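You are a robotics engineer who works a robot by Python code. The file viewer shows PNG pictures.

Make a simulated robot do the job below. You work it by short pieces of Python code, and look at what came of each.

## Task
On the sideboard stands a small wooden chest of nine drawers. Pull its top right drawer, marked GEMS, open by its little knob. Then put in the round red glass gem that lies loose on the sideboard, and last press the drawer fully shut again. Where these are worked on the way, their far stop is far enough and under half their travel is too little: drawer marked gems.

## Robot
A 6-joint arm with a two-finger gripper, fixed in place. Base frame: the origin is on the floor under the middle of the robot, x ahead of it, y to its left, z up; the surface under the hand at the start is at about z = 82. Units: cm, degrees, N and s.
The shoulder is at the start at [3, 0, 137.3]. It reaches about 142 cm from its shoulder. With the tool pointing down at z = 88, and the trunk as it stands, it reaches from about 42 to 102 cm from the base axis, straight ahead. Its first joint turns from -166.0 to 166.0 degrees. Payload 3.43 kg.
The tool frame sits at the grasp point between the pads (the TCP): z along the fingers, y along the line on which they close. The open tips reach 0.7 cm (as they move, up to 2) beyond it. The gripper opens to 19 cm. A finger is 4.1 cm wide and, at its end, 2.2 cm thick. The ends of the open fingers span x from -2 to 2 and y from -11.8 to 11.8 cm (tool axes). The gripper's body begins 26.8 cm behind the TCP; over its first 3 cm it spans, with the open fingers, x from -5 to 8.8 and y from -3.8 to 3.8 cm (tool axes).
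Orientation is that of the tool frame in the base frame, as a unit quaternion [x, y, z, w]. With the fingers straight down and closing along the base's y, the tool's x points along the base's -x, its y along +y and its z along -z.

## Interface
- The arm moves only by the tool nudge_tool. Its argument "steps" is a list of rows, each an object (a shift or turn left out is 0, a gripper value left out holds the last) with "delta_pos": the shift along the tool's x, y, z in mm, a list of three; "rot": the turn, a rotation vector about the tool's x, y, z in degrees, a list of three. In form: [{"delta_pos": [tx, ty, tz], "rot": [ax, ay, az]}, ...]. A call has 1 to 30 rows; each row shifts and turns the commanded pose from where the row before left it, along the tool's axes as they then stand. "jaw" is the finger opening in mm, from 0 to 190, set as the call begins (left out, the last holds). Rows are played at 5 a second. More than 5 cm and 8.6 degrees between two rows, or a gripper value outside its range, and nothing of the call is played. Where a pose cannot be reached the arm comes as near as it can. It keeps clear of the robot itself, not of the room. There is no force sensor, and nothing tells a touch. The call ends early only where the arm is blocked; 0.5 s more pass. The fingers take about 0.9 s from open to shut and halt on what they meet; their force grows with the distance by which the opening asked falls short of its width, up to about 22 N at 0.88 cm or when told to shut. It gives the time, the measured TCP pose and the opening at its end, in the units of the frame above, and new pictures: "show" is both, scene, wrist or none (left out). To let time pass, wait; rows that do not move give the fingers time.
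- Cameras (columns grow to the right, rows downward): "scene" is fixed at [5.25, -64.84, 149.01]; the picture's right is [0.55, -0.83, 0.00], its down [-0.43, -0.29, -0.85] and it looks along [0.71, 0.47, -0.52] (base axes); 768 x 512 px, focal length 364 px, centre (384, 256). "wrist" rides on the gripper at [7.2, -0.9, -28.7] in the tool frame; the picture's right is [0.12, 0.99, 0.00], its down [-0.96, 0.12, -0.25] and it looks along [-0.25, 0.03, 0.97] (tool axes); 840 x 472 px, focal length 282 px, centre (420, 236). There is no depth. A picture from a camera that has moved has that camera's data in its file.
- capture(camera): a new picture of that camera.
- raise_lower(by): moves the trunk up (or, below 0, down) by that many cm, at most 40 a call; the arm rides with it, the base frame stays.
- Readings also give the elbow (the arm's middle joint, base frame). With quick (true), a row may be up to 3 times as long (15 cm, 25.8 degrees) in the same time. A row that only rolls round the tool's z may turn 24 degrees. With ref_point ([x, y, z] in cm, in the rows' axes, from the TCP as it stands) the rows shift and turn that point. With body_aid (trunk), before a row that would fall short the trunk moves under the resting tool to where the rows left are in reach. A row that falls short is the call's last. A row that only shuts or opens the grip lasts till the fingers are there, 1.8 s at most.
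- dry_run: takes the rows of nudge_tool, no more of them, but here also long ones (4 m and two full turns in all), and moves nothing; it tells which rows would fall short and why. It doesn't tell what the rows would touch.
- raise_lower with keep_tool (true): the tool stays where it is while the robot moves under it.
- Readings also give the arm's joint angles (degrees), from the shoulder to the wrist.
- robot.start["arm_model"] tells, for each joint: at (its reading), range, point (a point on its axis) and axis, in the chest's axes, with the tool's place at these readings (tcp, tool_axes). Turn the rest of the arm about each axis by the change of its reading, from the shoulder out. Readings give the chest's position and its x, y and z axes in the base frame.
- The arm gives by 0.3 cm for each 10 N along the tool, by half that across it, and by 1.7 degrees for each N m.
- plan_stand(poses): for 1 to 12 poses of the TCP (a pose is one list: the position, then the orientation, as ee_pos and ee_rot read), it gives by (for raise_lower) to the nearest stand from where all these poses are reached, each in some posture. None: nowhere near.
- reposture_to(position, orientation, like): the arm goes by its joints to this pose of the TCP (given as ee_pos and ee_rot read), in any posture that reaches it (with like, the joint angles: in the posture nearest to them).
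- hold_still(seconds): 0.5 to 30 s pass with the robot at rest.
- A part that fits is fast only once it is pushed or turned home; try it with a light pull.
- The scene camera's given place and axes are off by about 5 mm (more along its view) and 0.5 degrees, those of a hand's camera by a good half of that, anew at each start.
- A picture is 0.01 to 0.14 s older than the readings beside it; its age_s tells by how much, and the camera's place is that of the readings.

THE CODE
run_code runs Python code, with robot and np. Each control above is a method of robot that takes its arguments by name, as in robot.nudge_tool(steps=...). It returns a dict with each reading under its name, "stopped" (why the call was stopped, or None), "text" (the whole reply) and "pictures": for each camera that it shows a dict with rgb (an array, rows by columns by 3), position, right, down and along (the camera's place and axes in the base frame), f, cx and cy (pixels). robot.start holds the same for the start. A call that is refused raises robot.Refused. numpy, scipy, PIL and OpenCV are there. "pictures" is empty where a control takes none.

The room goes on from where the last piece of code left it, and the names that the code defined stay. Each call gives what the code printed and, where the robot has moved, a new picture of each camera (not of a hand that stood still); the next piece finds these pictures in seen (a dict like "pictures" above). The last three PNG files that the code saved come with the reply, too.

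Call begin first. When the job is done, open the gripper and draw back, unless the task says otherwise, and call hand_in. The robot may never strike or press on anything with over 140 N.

Request:
begin()

```text
The code runs in /workdir/runs/start0.
time_s: 0.0
ee_pos: [47.07, -59.68, 131.42]
ee_rot: [0.0, 1.0, 0.0, 0.0]
finger_gap: 19.0
joint angles: [53.6, 30.0, 0.0, 81.2, 0.0, 68.8, -53.6]
elbow: [21.97, -26.09, 184.47]
trunk travel left (down, up): [-35.0, 9.0]
chest position: [0.07, -0.05, 137.2]
chest axes: [[1.0, 0.0, -0.0006], [0.0, 1.0, 0.0001], [0.0006, -0.0001, 1.0]]
at 0 s; pictures: scene, wrist
```

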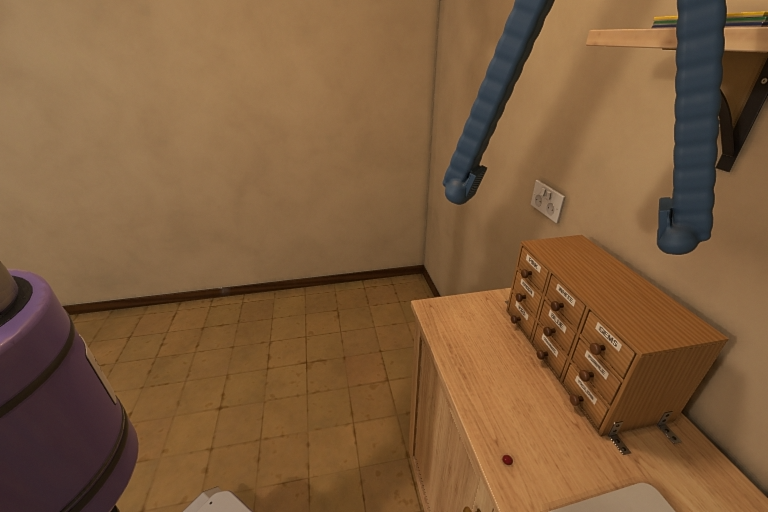

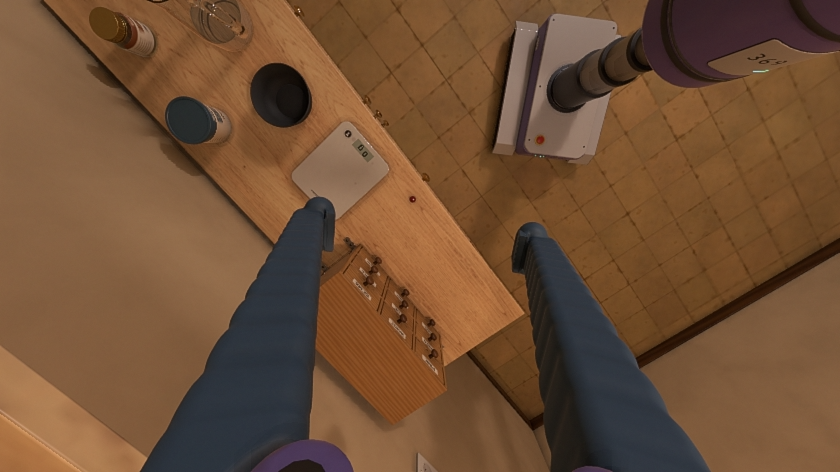

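```python
import cv2, json
from PIL import Image
s=robot.start
for k,v in s.items():
    if k!='pictures': print(k, v)
for c,p in s['pictures'].items():
    print(c,{k:v for k,v in p.items() if k!='rgb'})
def crop(p,x0,y0,x1,y1,sc,name):
    im=p['rgb'] if isinstance(p,dict) else p
    c=cv2.resize(np.ascontiguousarray(im[y0:y1,x0:x1]),None,fx=sc,fy=sc,interpolation=cv2.INTER_CUBIC)
    Image.fromarray(c).save(name)
crop(s['pictures']['scene'],470,210,768,512,4,'a.png')
crop(s['pictures']['wrist'],280,150,540,440,4,'b.png')
```

```text
stopped None
text time_s: 0.0
ee_pos: [47.07, -59.68, 131.42]
ee_rot: [0.0, 1.0, 0.0, 0.0]
finger_gap: 19.0
joint angles: [53.6, 30.0, 0.0, 81.2, 0.0, 68.8, -53.6]
elbow: [21.97, -26.09, 184.47]
trunk travel left (down, up): [-35.0, 9.0]
chest position: [0.07, -0.05, 137.2]
chest axes: [[1.0, 0.0, -0.0006], [0.0, 1.0, 0.0001], [0.0006, -0.0001, 1.0]]
time_s 0.0
ee_pos [47.07, -59.68, 131.42]
ee_rot [0.0, 1.0, 0.0, 0.0]
finger_gap 19.0
joint angles [53.6, 30.0, 0.0, 81.2, 0.0, 68.8, -53.6]
elbow [21.97, -26.09, 184.47]
trunk travel left (down, up) [-35.0, 9.0]
chest position [0.07, -0.05, 137.2]
chest axes [[1.0, 0.0, -0.0006], [0.0, 1.0, 0.0001], [0.0006, -0.0001, 1.0]]
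arm_model {'at': [53.6, 30.01, 0.0, 81.19, 0.0, 68.8, -53.59], 'range': [[-164.0, 164.0], [-84.0, 118.0], [0.0, 0.0], [2.0, 147.0], [-164.0, 164.0], [-115.0, 115.0], [-172.0, 172.0]], 'point': [[2.93, 0.01, -17.65], [2.92, 0.01, 0.15], [7.99, -6.87, 14.96], [22.12, -26.06, 47.28], [30.7, -37.7, 46.5], [46.89, -59.64, 35.94], [46.89, -59.64, 28.94]], 'axis': [[0.0006, -0.0001, -1.0], [0.8049, 0.5935, 0.0004], [0.0, 0.0, 0.0], [0.8049, 0.5935, 0.0004], [0.5535, -0.7504, -0.3612], [0.8049, 0.5935, 0.0004], [0.0005, -0.0001, -1.0]], 'slides': [False, False, False, False, False, False, False], 'tcp': [46.91, -59.65, -5.56], 'tool_axes': [[-1.0, 0.0, -0.0005], [0.0, 1.0, -0.0001], [0.0005, -0.0001, -1.0]]}
scene {'position': array([  5.25, -64.84, 149.01]), 'right': array([ 0.5544, -0.8322,  0.    ]), 'down': array([-0.4337, -0.289 , -0.8534]), 'along': array([ 0.7103,  0.4732, -0.5212]), 'f': 364.4, 'cx': 384.0, 'cy': 256.0, 'age_s': 0.055}
wrist {'position': array([ 39.93, -60.64, 160.04]), 'right': array([-1.184e-01,  9.930e-01,  7.000e-04]), 'down': array([0.9621, 0.1146, 0.2478]), 'along': array([ 0.246 ,  0.0301, -0.9688]), 'f': 282.4, 'cx': 420.0, 'cy': 236.0, 'age_s': 0.037}
at 0 s; pictures: a.png, b.png
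```

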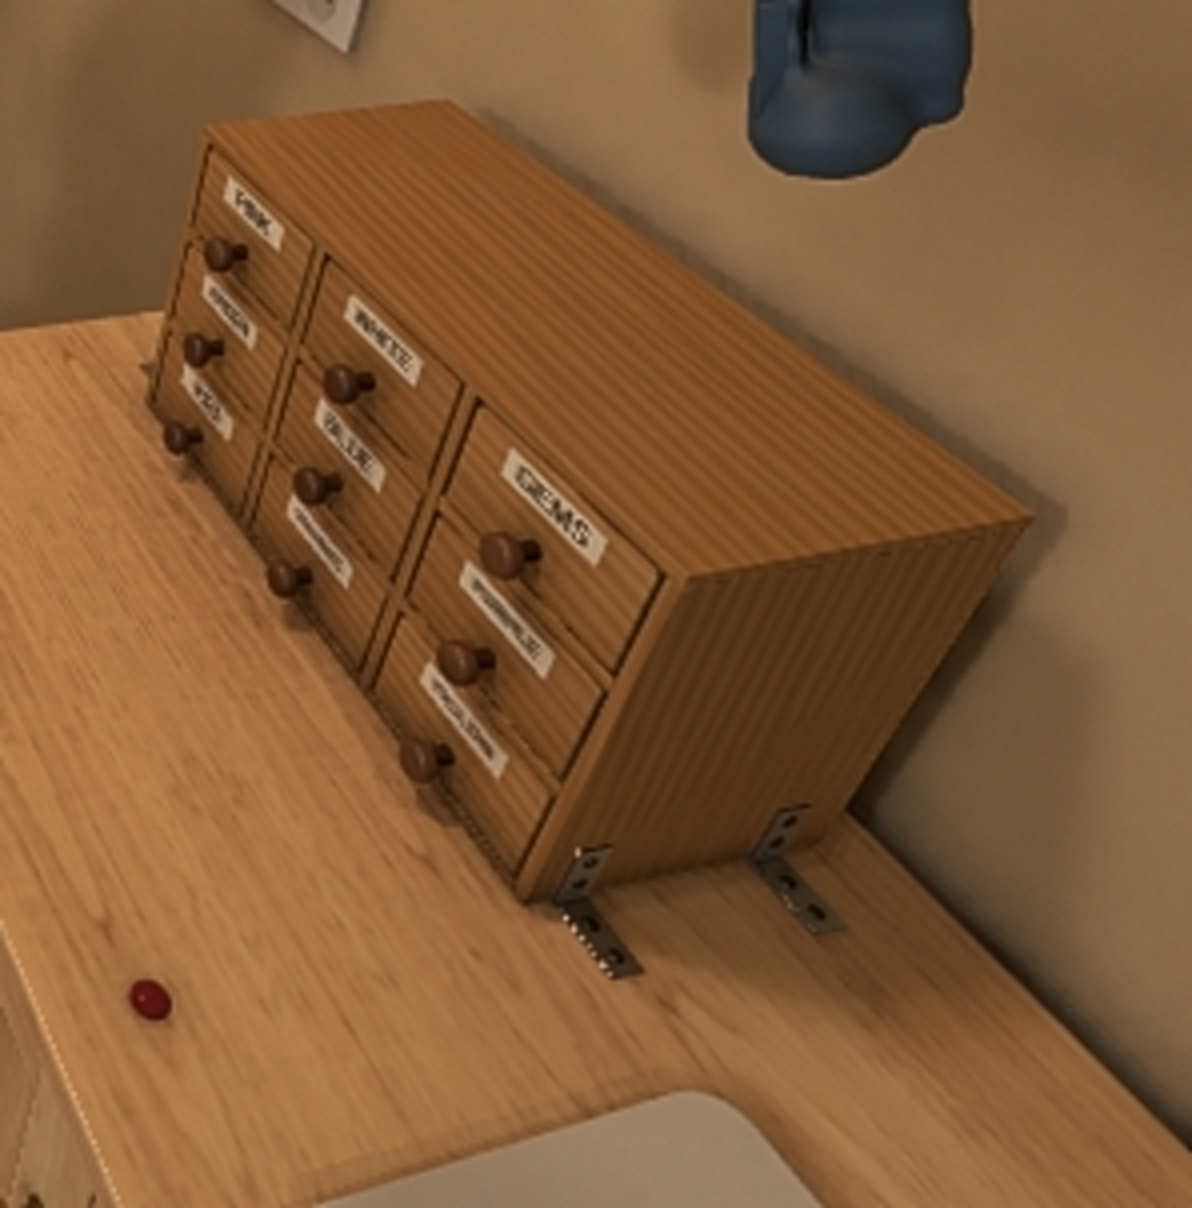

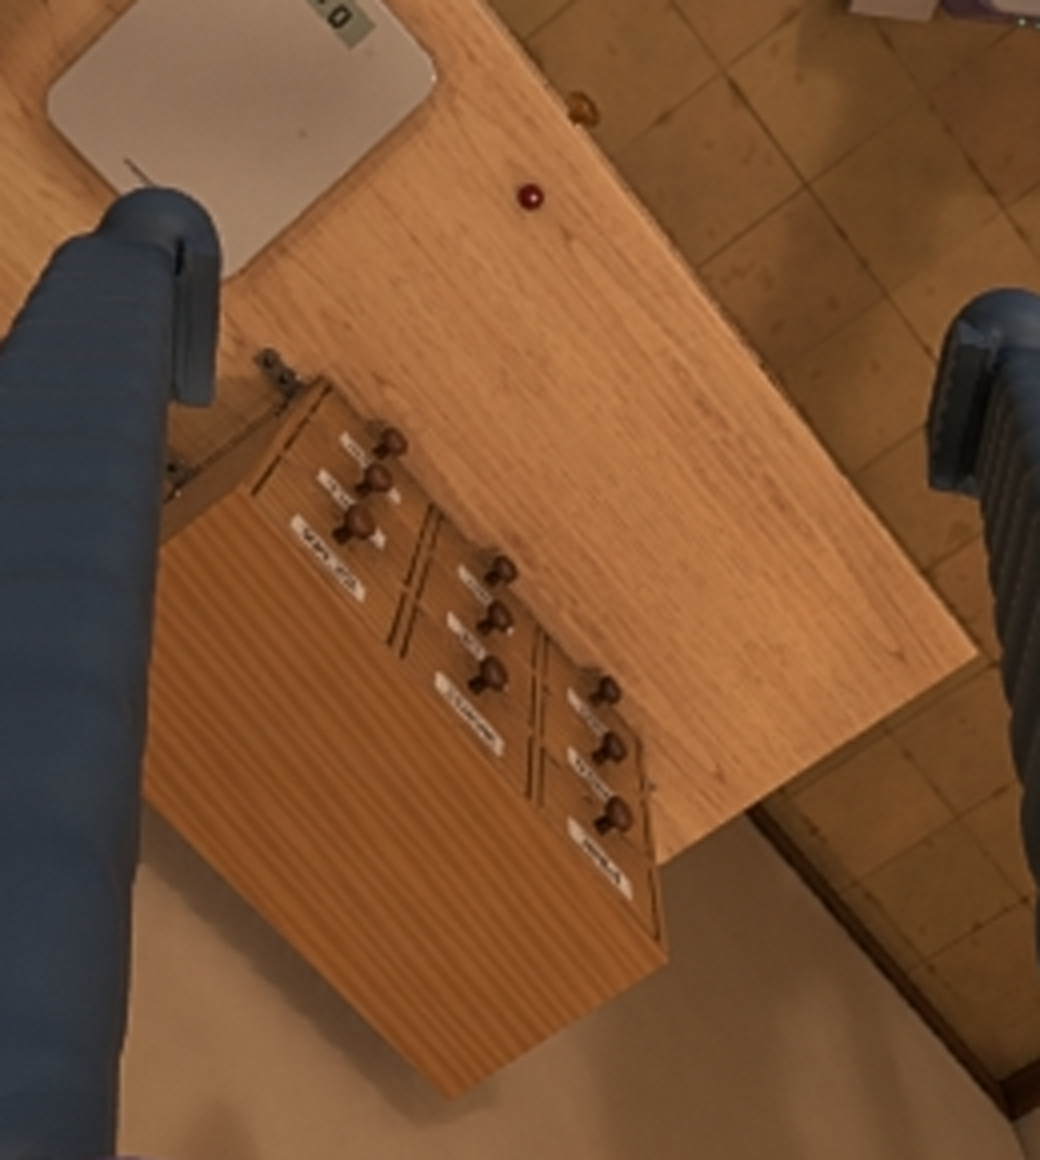

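```python
from scipy.spatial.transform import Rotation as Rot
np.set_printoptions(precision=2,suppress=True)
def ray(p,u,v):
    d=np.array(p['along'])+np.array(p['right'])*(u-p['cx'])/p['f']+np.array(p['down'])*(v-p['cy'])/p['f']
    return np.array(p['position'],float),d/np.linalg.norm(d)
def tri(rs):
    A=np.zeros((3,3));b=np.zeros(3)
    for o,d in rs:
        M=np.eye(3)-np.outer(d,d);A+=M;b+=M@o
    x=np.linalg.solve(A,b)
    return x,[float(np.linalg.norm(np.cross(x-o,d))) for o,d in rs]
def proj(p,X):
    d=np.array(X)-p['position'];z=d@p['along']
    return np.array([p['cx']+p['f']*(d@p['right'])/z,p['cy']+p['f']*(d@p['down'])/z])
def onz(p,u,v,z):
    o,d=ray(p,u,v);return o+d*(z-o[2])/d[2]
S0=s['pictures']['scene'];W0=s['pictures']['wrist']
pts={'gem':((150,999),(530,196)),'knob':((502,555),(357,522)),'knobmid':((340,384),(491,675)),'knobleft':((219,254),(617,814)),'knob2':((458,662),(375,479)),'knob3':((419,760),(391,441)),'tfr':((686,580),(245,487)),'tfl':((205,130),(667,960)),'tbl':((447,99),(452,1099)),'bfr':((527,903),(325,377)),'sb':(((411-470)*4,(301-210)*4),(979,655))}
P={}
for k,(a,b) in pts.items():
    x,e=tri([ray(S0,470+a[0]/4,210+a[1]/4),ray(W0,280+b[0]/4,150+b[1]/4)])
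    P[k]=x;print(k,x,np.array(e))
d=P['tfl']-P['tfr'];print(np.degrees(np.arctan2(d[1],d[0])),np.linalg.norm(d))
d=P['tbl']-P['tfl'];print(np.degrees(np.arctan2(d[1],d[0])),np.linalg.norm(d))
```

```text
gem [ 49.66 -62.18  81.3 ] [0.66 0.66]
knob [ 67.47 -69.84  99.04] [0.64 0.64]
knobmid [ 76.35 -60.96  99.14] [0.52 0.52]
knobleft [ 84.68 -52.21  99.59] [0.5 0.5]
knob2 [ 67.7  -69.92  91.6 ] [0.62 0.62]
knob3 [ 67.68 -69.97  84.26] [0.64 0.64]
tfr [ 64.05 -75.51 103.81] [0.91 0.91]
tfl [ 90.75 -48.71 104.28] [0.55 0.55]
tbl [101.55 -60.55 105.15] [0.72 0.72]
bfr [ 64.38 -75.78  81.51] [0.99 0.99]
sb [ 80.79 -23.6   81.27] [0.54 0.54]
45.11065236331219 37.83300226482183
-47.645995129699514 16.05372699353315
at 0 s; pictures: none, as the robot has not moved
```

```python
crop(S0,560,0,768,200,5,'a.png')
crop(W0,0,300,260,472,4,'b.png')
nn=np.array([-1,1,0])/2**.5; aa=np.array([1,1,0])/2**.5; up=np.array([0,0,1.])
def loc(X): X=np.array(X); return np.array([X@aa,-X@nn,X[2]])
for k,v in P.items(): print(k,loc(v))
print(loc(s['ee_pos']))
for uv in [(588,30),(587,45),(768,26),(768,50)]:
    o,d=ray(S0,*uv); print(uv,[loc(o+d*(D+o@nn)/(-d@nn)) for D in (90,95,100)])
for uv in [(0,347),(140,465),(0,400),(70,465)]:
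    o,d=ray(W0,*uv); print(uv,[loc(o+d*(D+o@nn)/(-d@nn)) for D in (90,95,100)])
```

```text
gem [-8.85 79.08 81.3 ]
knob [-1.67 97.09 99.04]
knobmid [10.88 97.09 99.14]
knobleft [22.95 96.79 99.59]
knob2 [-1.57 97.31 91.6 ]
knob3 [-1.62 97.34 84.26]
tfr [ -8.1   98.68 103.81]
tfl [ 29.73  98.61 104.28]
tbl [ 28.99 114.62 105.15]
bfr [-8.06 99.11 81.51]
sb [40.44 73.82 81.27]
[ -8.92  75.48 131.42]
(588, 30) [array([ 11.98,  90.  , 149.43]), array([ 18.67,  95.  , 149.48]), array([ 25.36, 100.  , 149.53])]
(587, 45) [array([ 11.39,  90.  , 147.59]), array([ 18.01,  95.  , 147.42]), array([ 24.63, 100.  , 147.25])]
(768, 26) [array([-11.7 ,  90.  , 149.57]), array([ -7.94,  95.  , 149.64]), array([ -4.17, 100.  , 149.71])]
(768, 50) [array([-12.62,  90.  , 147.76]), array([ -8.97,  95.  , 147.61]), array([ -5.32, 100.  , 147.46])]
(0, 347) [array([-19.8 ,  90.  , 149.46]), array([-21.17,  95.  , 146.66]), array([-22.53, 100.  , 143.85])]
(140, 465) [array([-11.99,  90.  , 149.8 ]), array([-11.28,  95.  , 147.09]), array([-10.58, 100.  , 144.38])]
(0, 400) [array([-17.84,  90.  , 150.7 ]), array([-18.68,  95.  , 148.22]), array([-19.53, 100.  , 145.75])]
(70, 465) [array([-14.1 ,  90.  , 151.04]), array([-13.96,  95.  , 148.65]), array([-13.82, 100.  , 146.27])]
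at 0 s; pictures: a.png, b.png
```

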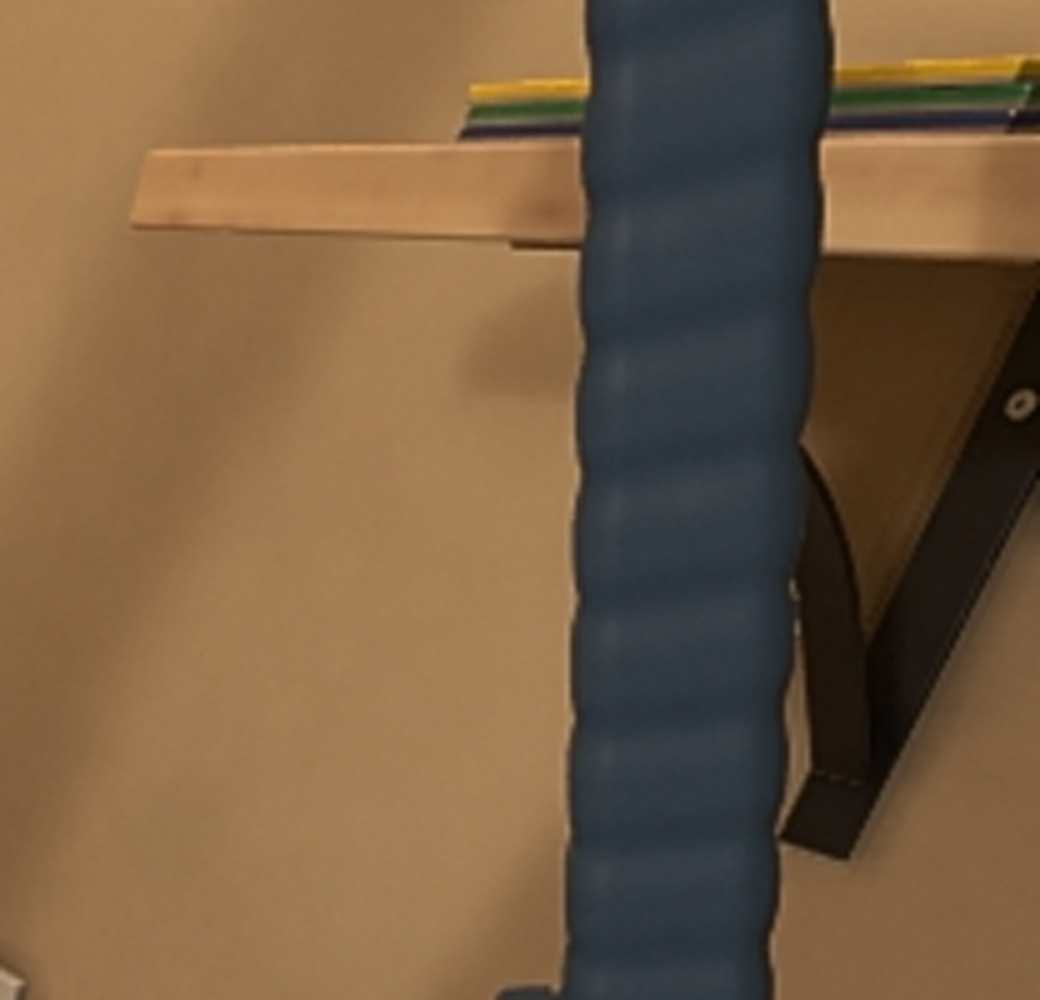

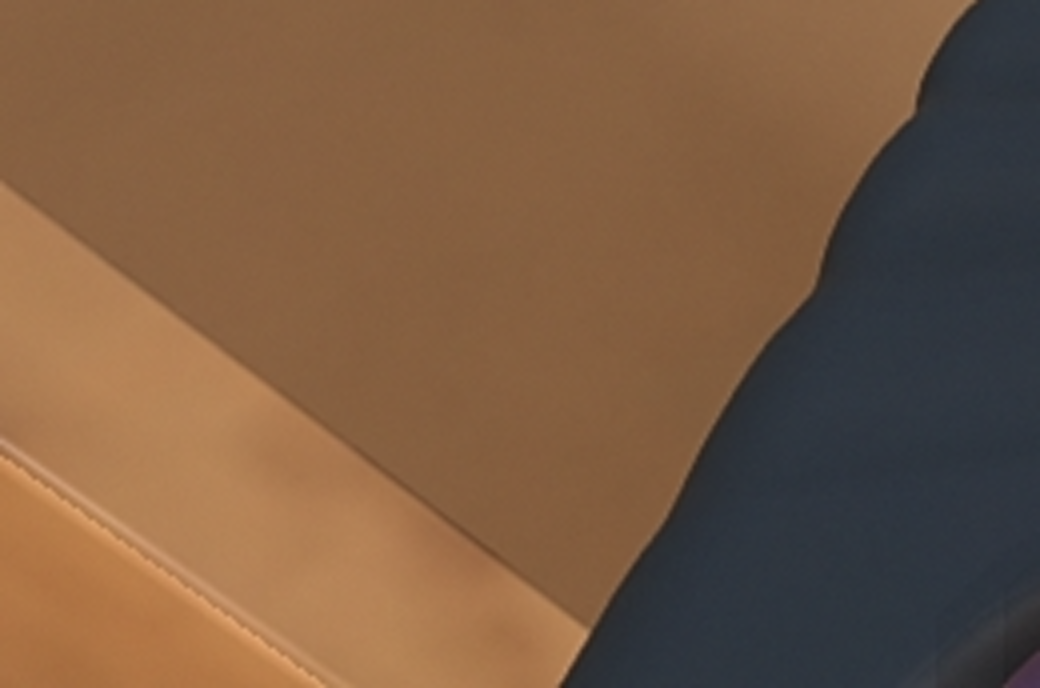

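```python
def W(l): return aa*l[0]-nn*l[1]+up*l[2]
def ori(pitch,yaw=0):
    t=np.radians(pitch)
    z=-nn*np.cos(t)-up*np.sin(t); y=aa.copy(); x=np.cross(y,z)
    return Rot.from_euler('z',yaw,degrees=True)*Rot.from_matrix(np.c_[x,y,z])
st={'p':np.array(s['ee_pos']),'R':Rot.from_quat(s['ee_rot']),'last':s}
def rows_to(p0,R0,p1,R1,step=3.0,astep=6.0):
    rv=(R0.inv()*R1).as_rotvec(); n=int(max(1,np.ceil(np.linalg.norm(p1-p0)/step),np.ceil(np.degrees(np.linalg.norm(rv))/astep)))
    rows=[];R=R0
    for i in range(n):
        rows.append({'delta_pos':[float(v) for v in R.inv().apply((p1-p0)/n)*10],'rot':[float(v) for v in np.degrees(rv/n)]})
        R=R*Rot.from_rotvec(rv/n)
    return rows
def rep(r):
    st['last']=r; st['p']=np.array(r['ee_pos']); st['R']=Rot.from_quat(r['ee_rot'])
    z=st['R'].apply([0,0,1]); y=st['R'].apply([0,1,0])
    print('t',r['time_s'],'loc',loc(st['p']),'pitch %.2f'%np.degrees(np.arctan2(-z[2],-z@nn)),'y',loc(y).round(3).tolist(),'gap',r['finger_gap'],'q',r['joint angles'],'trunk',r['trunk travel left (down, up)'],'stop',r['stopped'])
def go(l,R=None,jaw=None,step=3.0,astep=6.0,show='none',dry=False):
    R=st['R'] if R is None else R
    rows=rows_to(st['p'],st['R'],W(l),R,step,astep)
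    if dry:
        print(robot.dry_run(steps=rows)['text']);return
    for i in range(0,len(rows),30):
        kw={} if jaw is None else {'jaw':jaw}
        r=robot.nudge_tool(steps=rows[i:i+30],show=show,**kw); rep(r)
        if r['stopped']: print(r['text']);break
    return r
go([-1.6,80,112],ori(50),dry=True)
for pit in (0,20,35,50):
    print(pit,robot.plan_stand(poses=[list(W(l))+list(ori(pit).as_quat()) for l in ([-1.6,97,99],[-1.6,82,99])])['text'])
```

```text
would fall short: row 8, 9, 10 (row 8: the arm can't take that pose from this posture; short by 0.6 cm and 2.0 degrees; another posture of the arm reaches the last pose; with body_aid the robot looks for a place from which the rows are in reach)
0 by: -20.0
20 by: 0.0
35 by: 0.0
50 by: 0.0
at 0 s; pictures: scene, wrist
```

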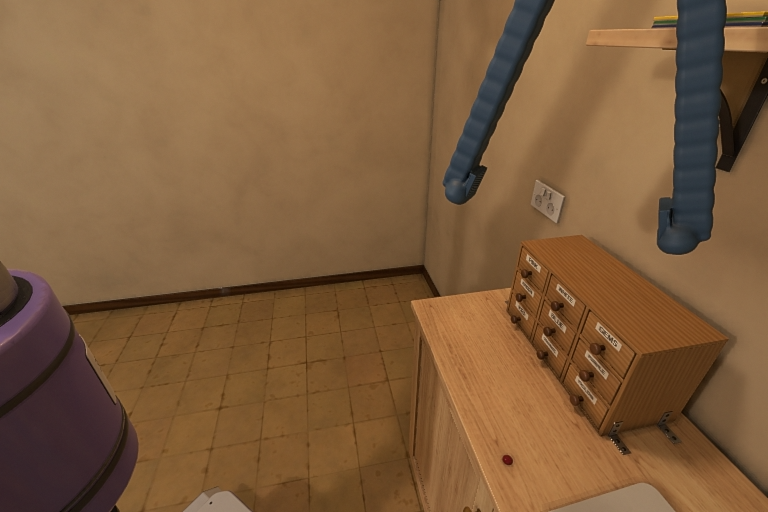

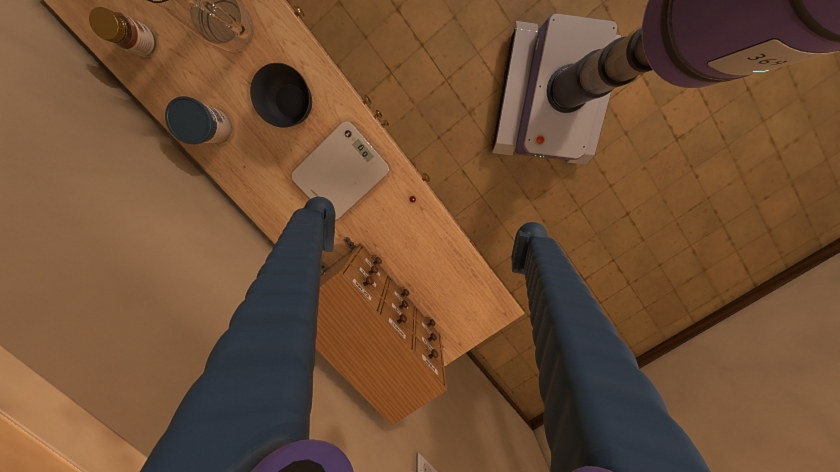

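```python
from scipy.optimize import least_squares
am=s['arm_model']
def fk(q,trunk=0):
    R=Rot.identity();t=np.zeros(3);pts=[]
    for i in range(7):
        ax=np.array(am['axis'][i]);p=np.array(am['point'][i])
        pts.append(R.apply(p)+t)
        if np.linalg.norm(ax)<.5: continue
        Ri=Rot.from_rotvec(ax/np.linalg.norm(ax)*np.radians(q[i]-am['at'][i]))
        t=R.apply(p-Ri.apply(p))+t;R=R*Ri
    c=np.array([0.07,-0.05,137.2+trunk])
    return R.apply(am['tcp'])+t+c,R*Rot.from_matrix(np.array(am['tool_axes']).T),np.array(pts)+c
def ik(l,R,q0,trunk=0):
    def f(q):
        p,Rr,_=fk(q,trunk);return np.r_[p-W(l),(Rr.inv()*R).as_rotvec()*30,1e-3*(q-q0)]
    r=least_squares(f,np.array(q0,float));return r.x,np.linalg.norm(r.fun[:6])
for tr in (0,-15,-30):
  for l,pit in [([-1.6,97,99],10),([-1.6,84,99],10),([-1.6,97,99],25),([-1.6,84,99],25),([-1.6,97,99],45),([-1.6,84,99],45),([-1.6,92,104],70),([-8.9,79,83],90),([-8.9,79,83],70)]:
    q,e=ik(l,ori(pit),np.array([45,50,0,90,0,0 if pit>60 else -30,0.]),tr)
    print(tr,l,pit,q.round(0),round(e,2),'elbow',loc(fk(q,tr)[2][3]).round(0),'wrist',loc(fk(q,tr)[2][5]).round(0))
```

```text
0 [-1.6, 97, 99] 10 [ 49.  73.   0. 115.  -4. -88.  -1.] 0.0 elbow [ -2.  58. 149.] wrist [ -2.  56. 106.]
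0 [-1.6, 84, 99] 10 [  50.   76.    0.  131.   -5. -107.   -2.] 0.0 elbow [ -3.  58. 147.] wrist [ -2.  43. 106.]
0 [-1.6, 97, 99] 25 [ 49.  63.   0. 117.  -4. -65.   0.] 0.0 elbow [ -1.  55. 160.] wrist [ -2.  59. 117.]
0 [-1.6, 84, 99] 25 [ 50.  63.  -0. 134.  -4. -82.  -1.] 0.0 elbow [ -2.  55. 159.] wrist [ -2.  46. 117.]
0 [-1.6, 97, 99] 45 [ 48.  53.   0. 109.  -5. -27.   2.] 0.0 elbow [ -1.  50. 168.] wrist [ -2.  68. 128.]
0 [-1.6, 84, 99] 45 [ 49.  49.   0. 128.  -4. -42.   0.] 0.0 elbow [ -1.  48. 171.] wrist [ -2.  55. 128.]
0 [-1.6, 92, 104] 70 [48. 47. -0. 93.  3. 20. -5.] 0.0 elbow [ -0.  47. 173.] wrist [ -2.  78. 143.]
0 [-8.9, 79, 83] 90 [53. 62.  0. 88. -0. 29. -8.] 0.0 elbow [ -5.  54. 160.] wrist [ -9.  79. 125.]
0 [-8.9, 79, 83] 70 [ 55.  58.  -0. 110. -21.  -9.  12.] 0.0 elbow [ -7.  52. 163.] wrist [ -9.  65. 122.]
-15 [-1.6, 97, 99] 10 [ 49.  57.  -0. 124.  -4. -81.  -0.] 0.0 elbow [ -1.  52. 149.] wrist [ -2.  56. 106.]
-15 [-1.6, 84, 99] 10 [ 50.  59.  -0. 141.  -5. -99.  -2.] 0.0 elbow [ -2.  53. 148.] wrist [ -2.  43. 106.]
-15 [-1.6, 97, 99] 25 [ 49.  47.   0. 122.  -4. -54.   1.] 0.0 elbow [ -1.  47. 158.] wrist [ -2.  59. 117.]
-15 [-1.6, 84, 99] 25 [ 50.  45.   0. 140.  -5. -69.  -0.] 0.0 elbow [ -2.  45. 160.] wrist [ -2.  46. 117.]
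-15 [-1.6, 97, 99] 45 [ 48.  40.  -0. 110.  -9. -15.   6.] 0.0 elbow [ -0.  42. 163.] wrist [ -2.  68. 128.]
-15 [-1.6, 84, 99] 45 [ 49.  33.  -0. 129.  -6. -27.   3.] 0.0 elbow [ -0.  37. 168.] wrist [ -2.  55. 128.]
-15 [-1.6, 92, 104] 70 [48. 38. -0. 89.  2. 34. -4.] 0.0 elbow [  0.  40. 165.] wrist [ -2.  78. 143.]
-15 [-8.9, 79, 83] 90 [53. 51.  0. 90. -0. 39. -8.] 0.0 elbow [ -5.  49. 155.] wrist [ -9.  79. 124.]
-15 [-8.9, 79, 83] 70 [ 55.  44.   0. 113.  51.   4. -60.] 0.0 elbow [ -5.  45. 160.] wrist [ -9.  65. 122.]
-30 [-1.6, 97, 99] 10 [ 49.  41.   0. 127.  -4. -68.   1.] 0.0 elbow [ -1.  43. 147.] wrist [ -2.  56. 106.]
-30 [-1.6, 84, 99] 10 [ 50.  38.  -0. 145.  -5. -83.  -0.] 0.0 elbow [ -1.  41. 149.] wrist [ -2.  43. 106.]
-30 [-1.6, 97, 99] 25 [ 49.  32.  -0. 121.  -5. -39.   3.] 0.0 elbow [ -0.  36. 153.] wrist [ -2.  59. 117.]
-30 [-1.6, 84, 99] 25 [ 50.  26.  -0. 139.  -6. -50.   2.] 0.0 elbow [ -0.  31. 157.] wrist [ -2.  46. 117.]
-30 [-1.6, 97, 99] 45 [ 48.  29.  -0. 105.  65.   2. -68.] 0.01 elbow [  0.  34. 155.] wrist [ -2.  68. 128.]
-30 [-1.6, 84, 99] 45 [ 49.  19.  -0. 123. -21.  -8.  18.] 0.0 elbow [  0.  25. 160.] wrist [ -2.  55. 128.]
-30 [-1.6, 92, 104] 70 [48. 32. -0. 78.  1. 50. -3.] 0.0 elbow [  0.  36. 153.] wrist [ -2.  78. 143.]
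-30 [-8.9, 79, 83] 90 [53. 41.  0. 87. -0. 52. -8.] 0.0 elbow [ -4.  43. 147.] wrist [ -9.  79. 124.]
-30 [-8.9, 79, 83] 70 [ 55.  32.   0. 111.  11.  18. -20.] 0.0 elbow [ -4.  36. 153.] wrist [ -9.  65. 122.]
at 0 s; pictures: none, as the robot has not moved
```

```python
r=go([-8.9,77,100],ori(90),jaw=80,show='both')
V=[r['pictures']['wrist']]
print(proj(V[-1],P['gem']))
u,v=proj(V[-1],P['gem']).astype(int)
crop(V[-1],u-40,v-40,u+40,v+40,10,'a.png')
```

```text
t 2.9 loc [-8.9  77.08 99.85] pitch 89.85 y [1.0, -0.003, -0.001] gap 8.06 q [53.4, 47.7, 0.0, 93.7, -0.1, 38.5, -8.4] trunk [-35.0, 9.0] stop None
[419.29 220.38]
at 3 s; pictures: scene, wrist, a.png
```

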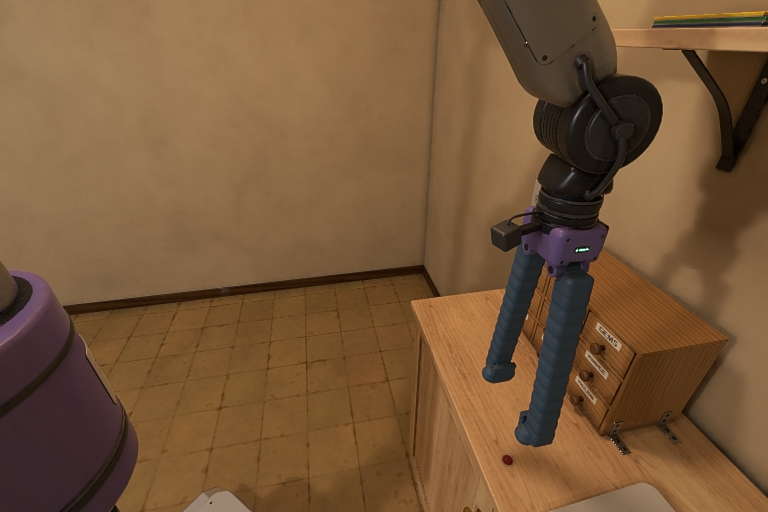

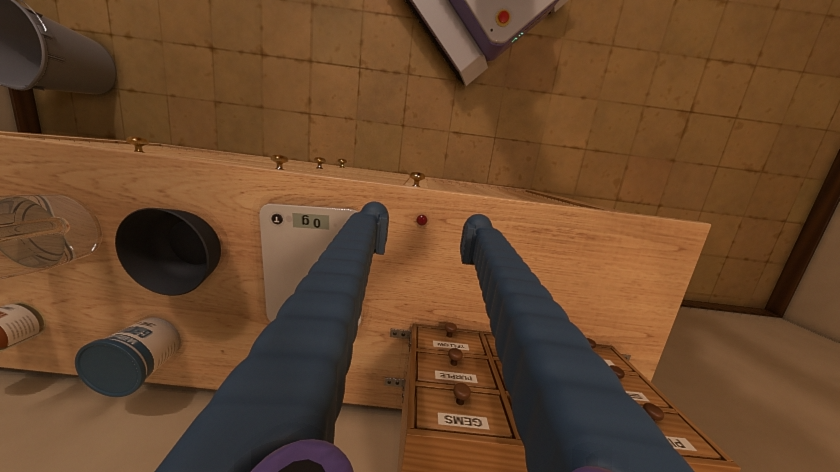

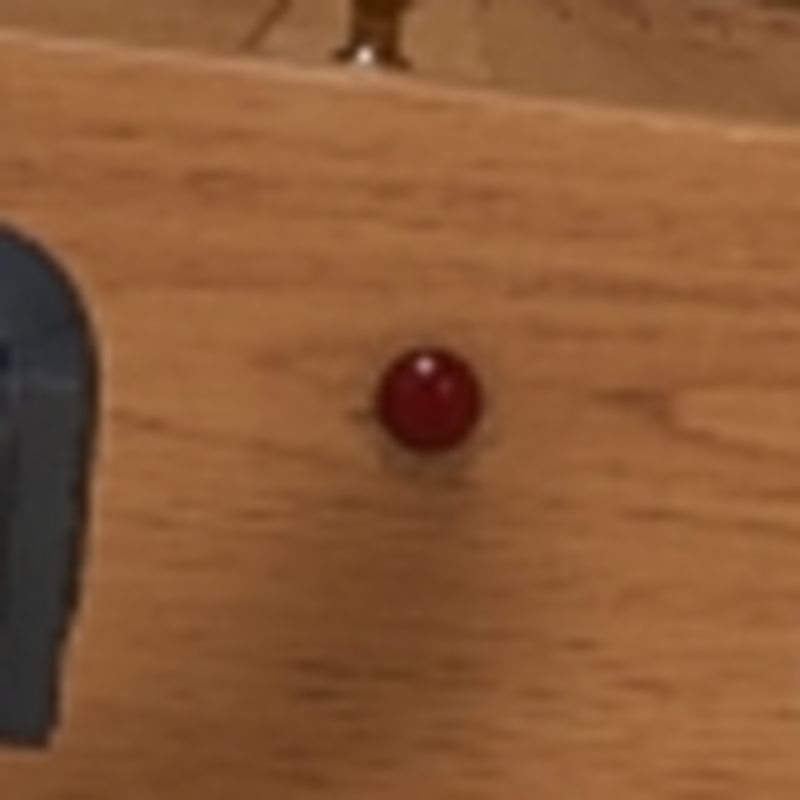

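```python
r=go([2.1,80,104],ori(90),show='wrist');V.append(r['pictures']['wrist'])
go([2.1,86,104],ori(28),dry=True,astep=5)
```

```text
t 5.0 loc [  1.99  79.85 104.19] pitch 90.11 y [1.0, 0.008, -0.001] gap 8.06 q [45.1, 46.4, 0.0, 89.1, 0.0, 44.5, 0.2] trunk [-35.0, 9.0] stop None
every row is in reach
at 5 s; pictures: scene, wrist
```

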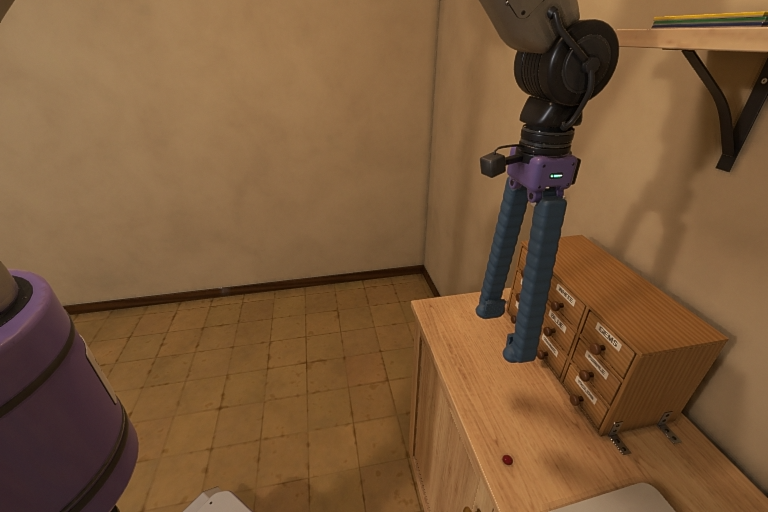

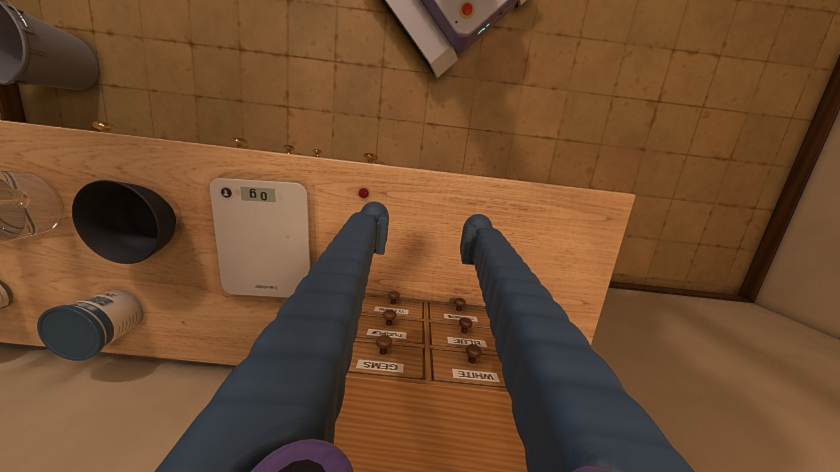

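```python
r=go([2.1,86,104],ori(28),astep=4,show='wrist');V.append(r['pictures']['wrist'])
Image.fromarray(V[-1]['rgb']).save('a.png')
r=go([-1.4,90,101.5],ori(25),step=1.5,show='wrist');V.append(r['pictures']['wrist'])
crop(V[-1],340,150,520,330,6,'b.png')
```

```text
t 8.7 loc [  2.21  86.03 104.04] pitch 28.27 y [1.0, -0.002, 0.005] gap 8.06 q [45.2, 54.2, 0.0, 133.8, -0.4, -69.7, 0.3] trunk [-35.0, 9.0] stop None
t 10.0 loc [ -1.44  89.84 101.5 ] pitch 24.81 y [1.0, -0.001, -0.0] gap 8.06 q [49.2, 59.5, 0.0, 128.0, -4.1, -72.6, -0.6] trunk [-35.0, 9.0] stop None
at 10 s; pictures: scene, wrist, a.png, b.png
```

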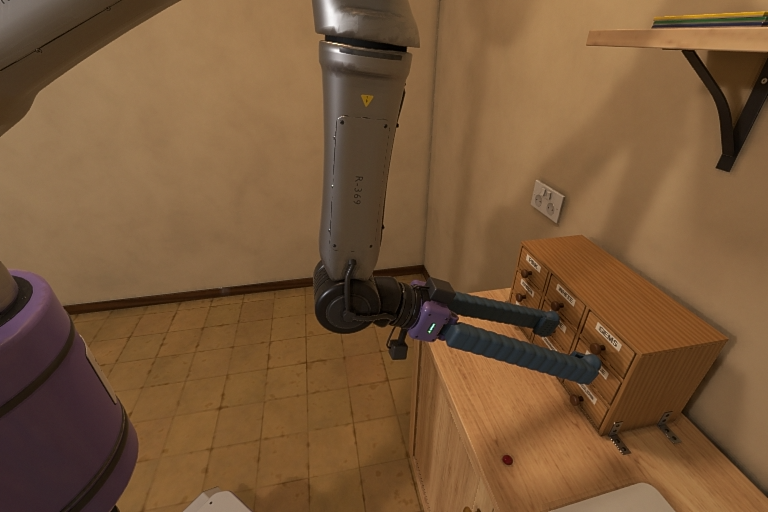

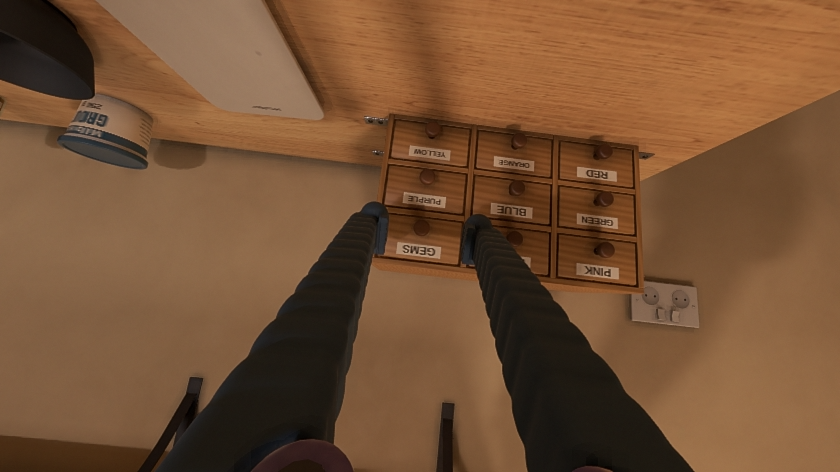

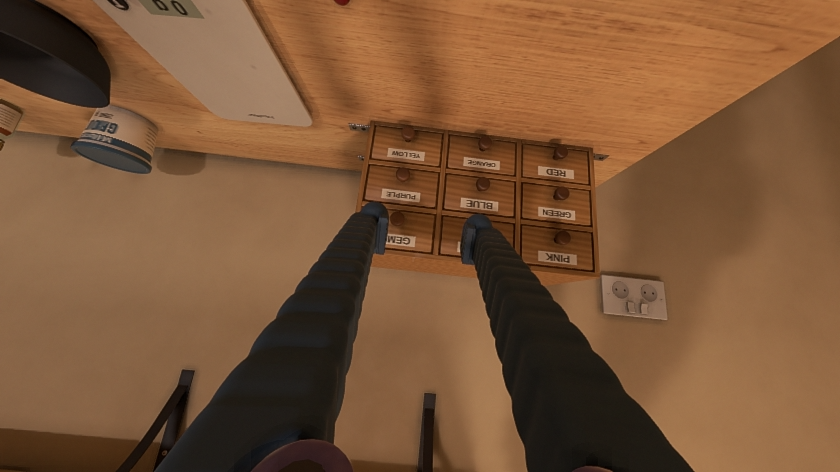

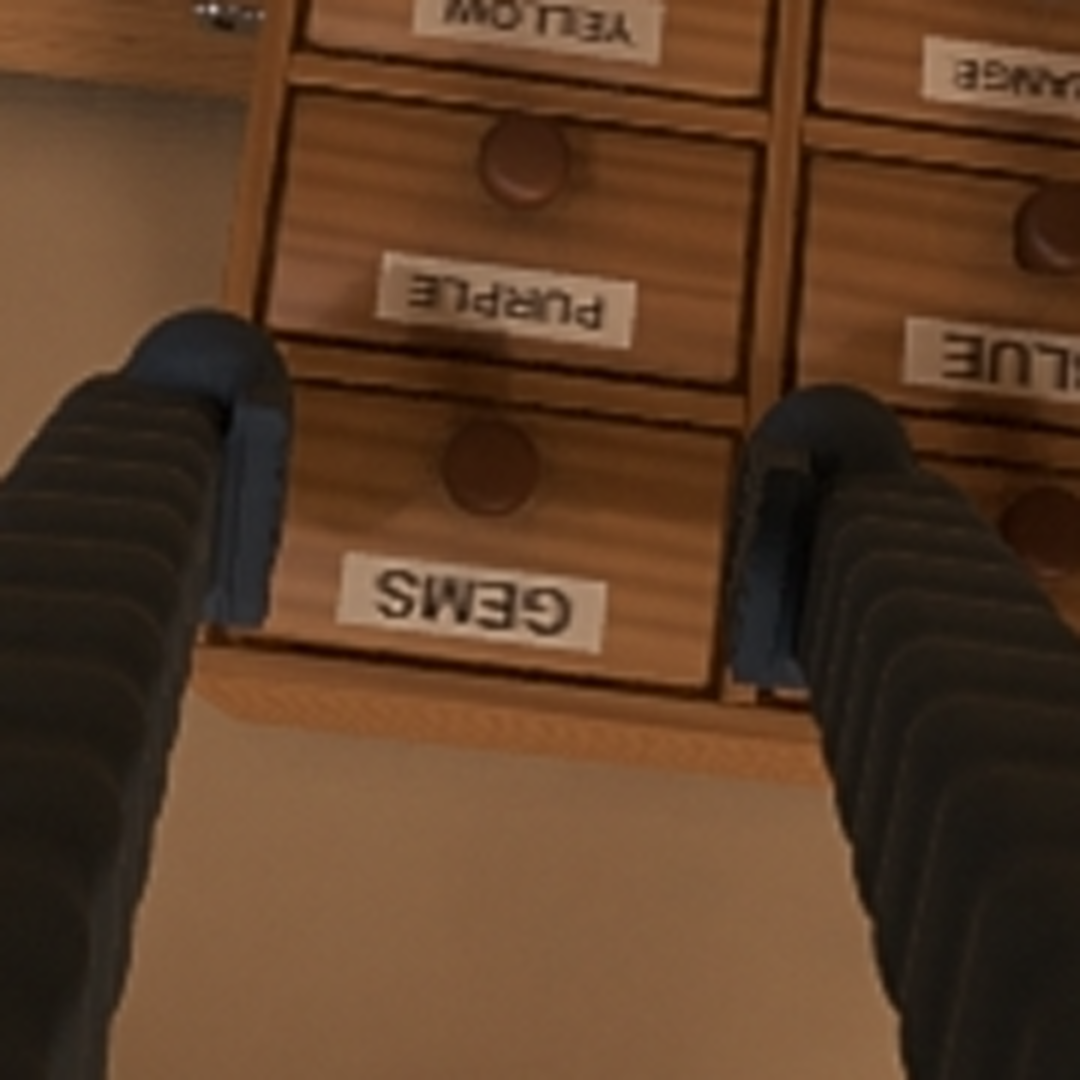

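```python
crop(V[0],390,305,530,445,8,'a.png')
crop(V[1],340,280,520,400,7,'b.png')
crop(V[2],350,110,620,290,5,'c.png')
```

```text
at 10 s; pictures: a.png, b.png, c.png
```

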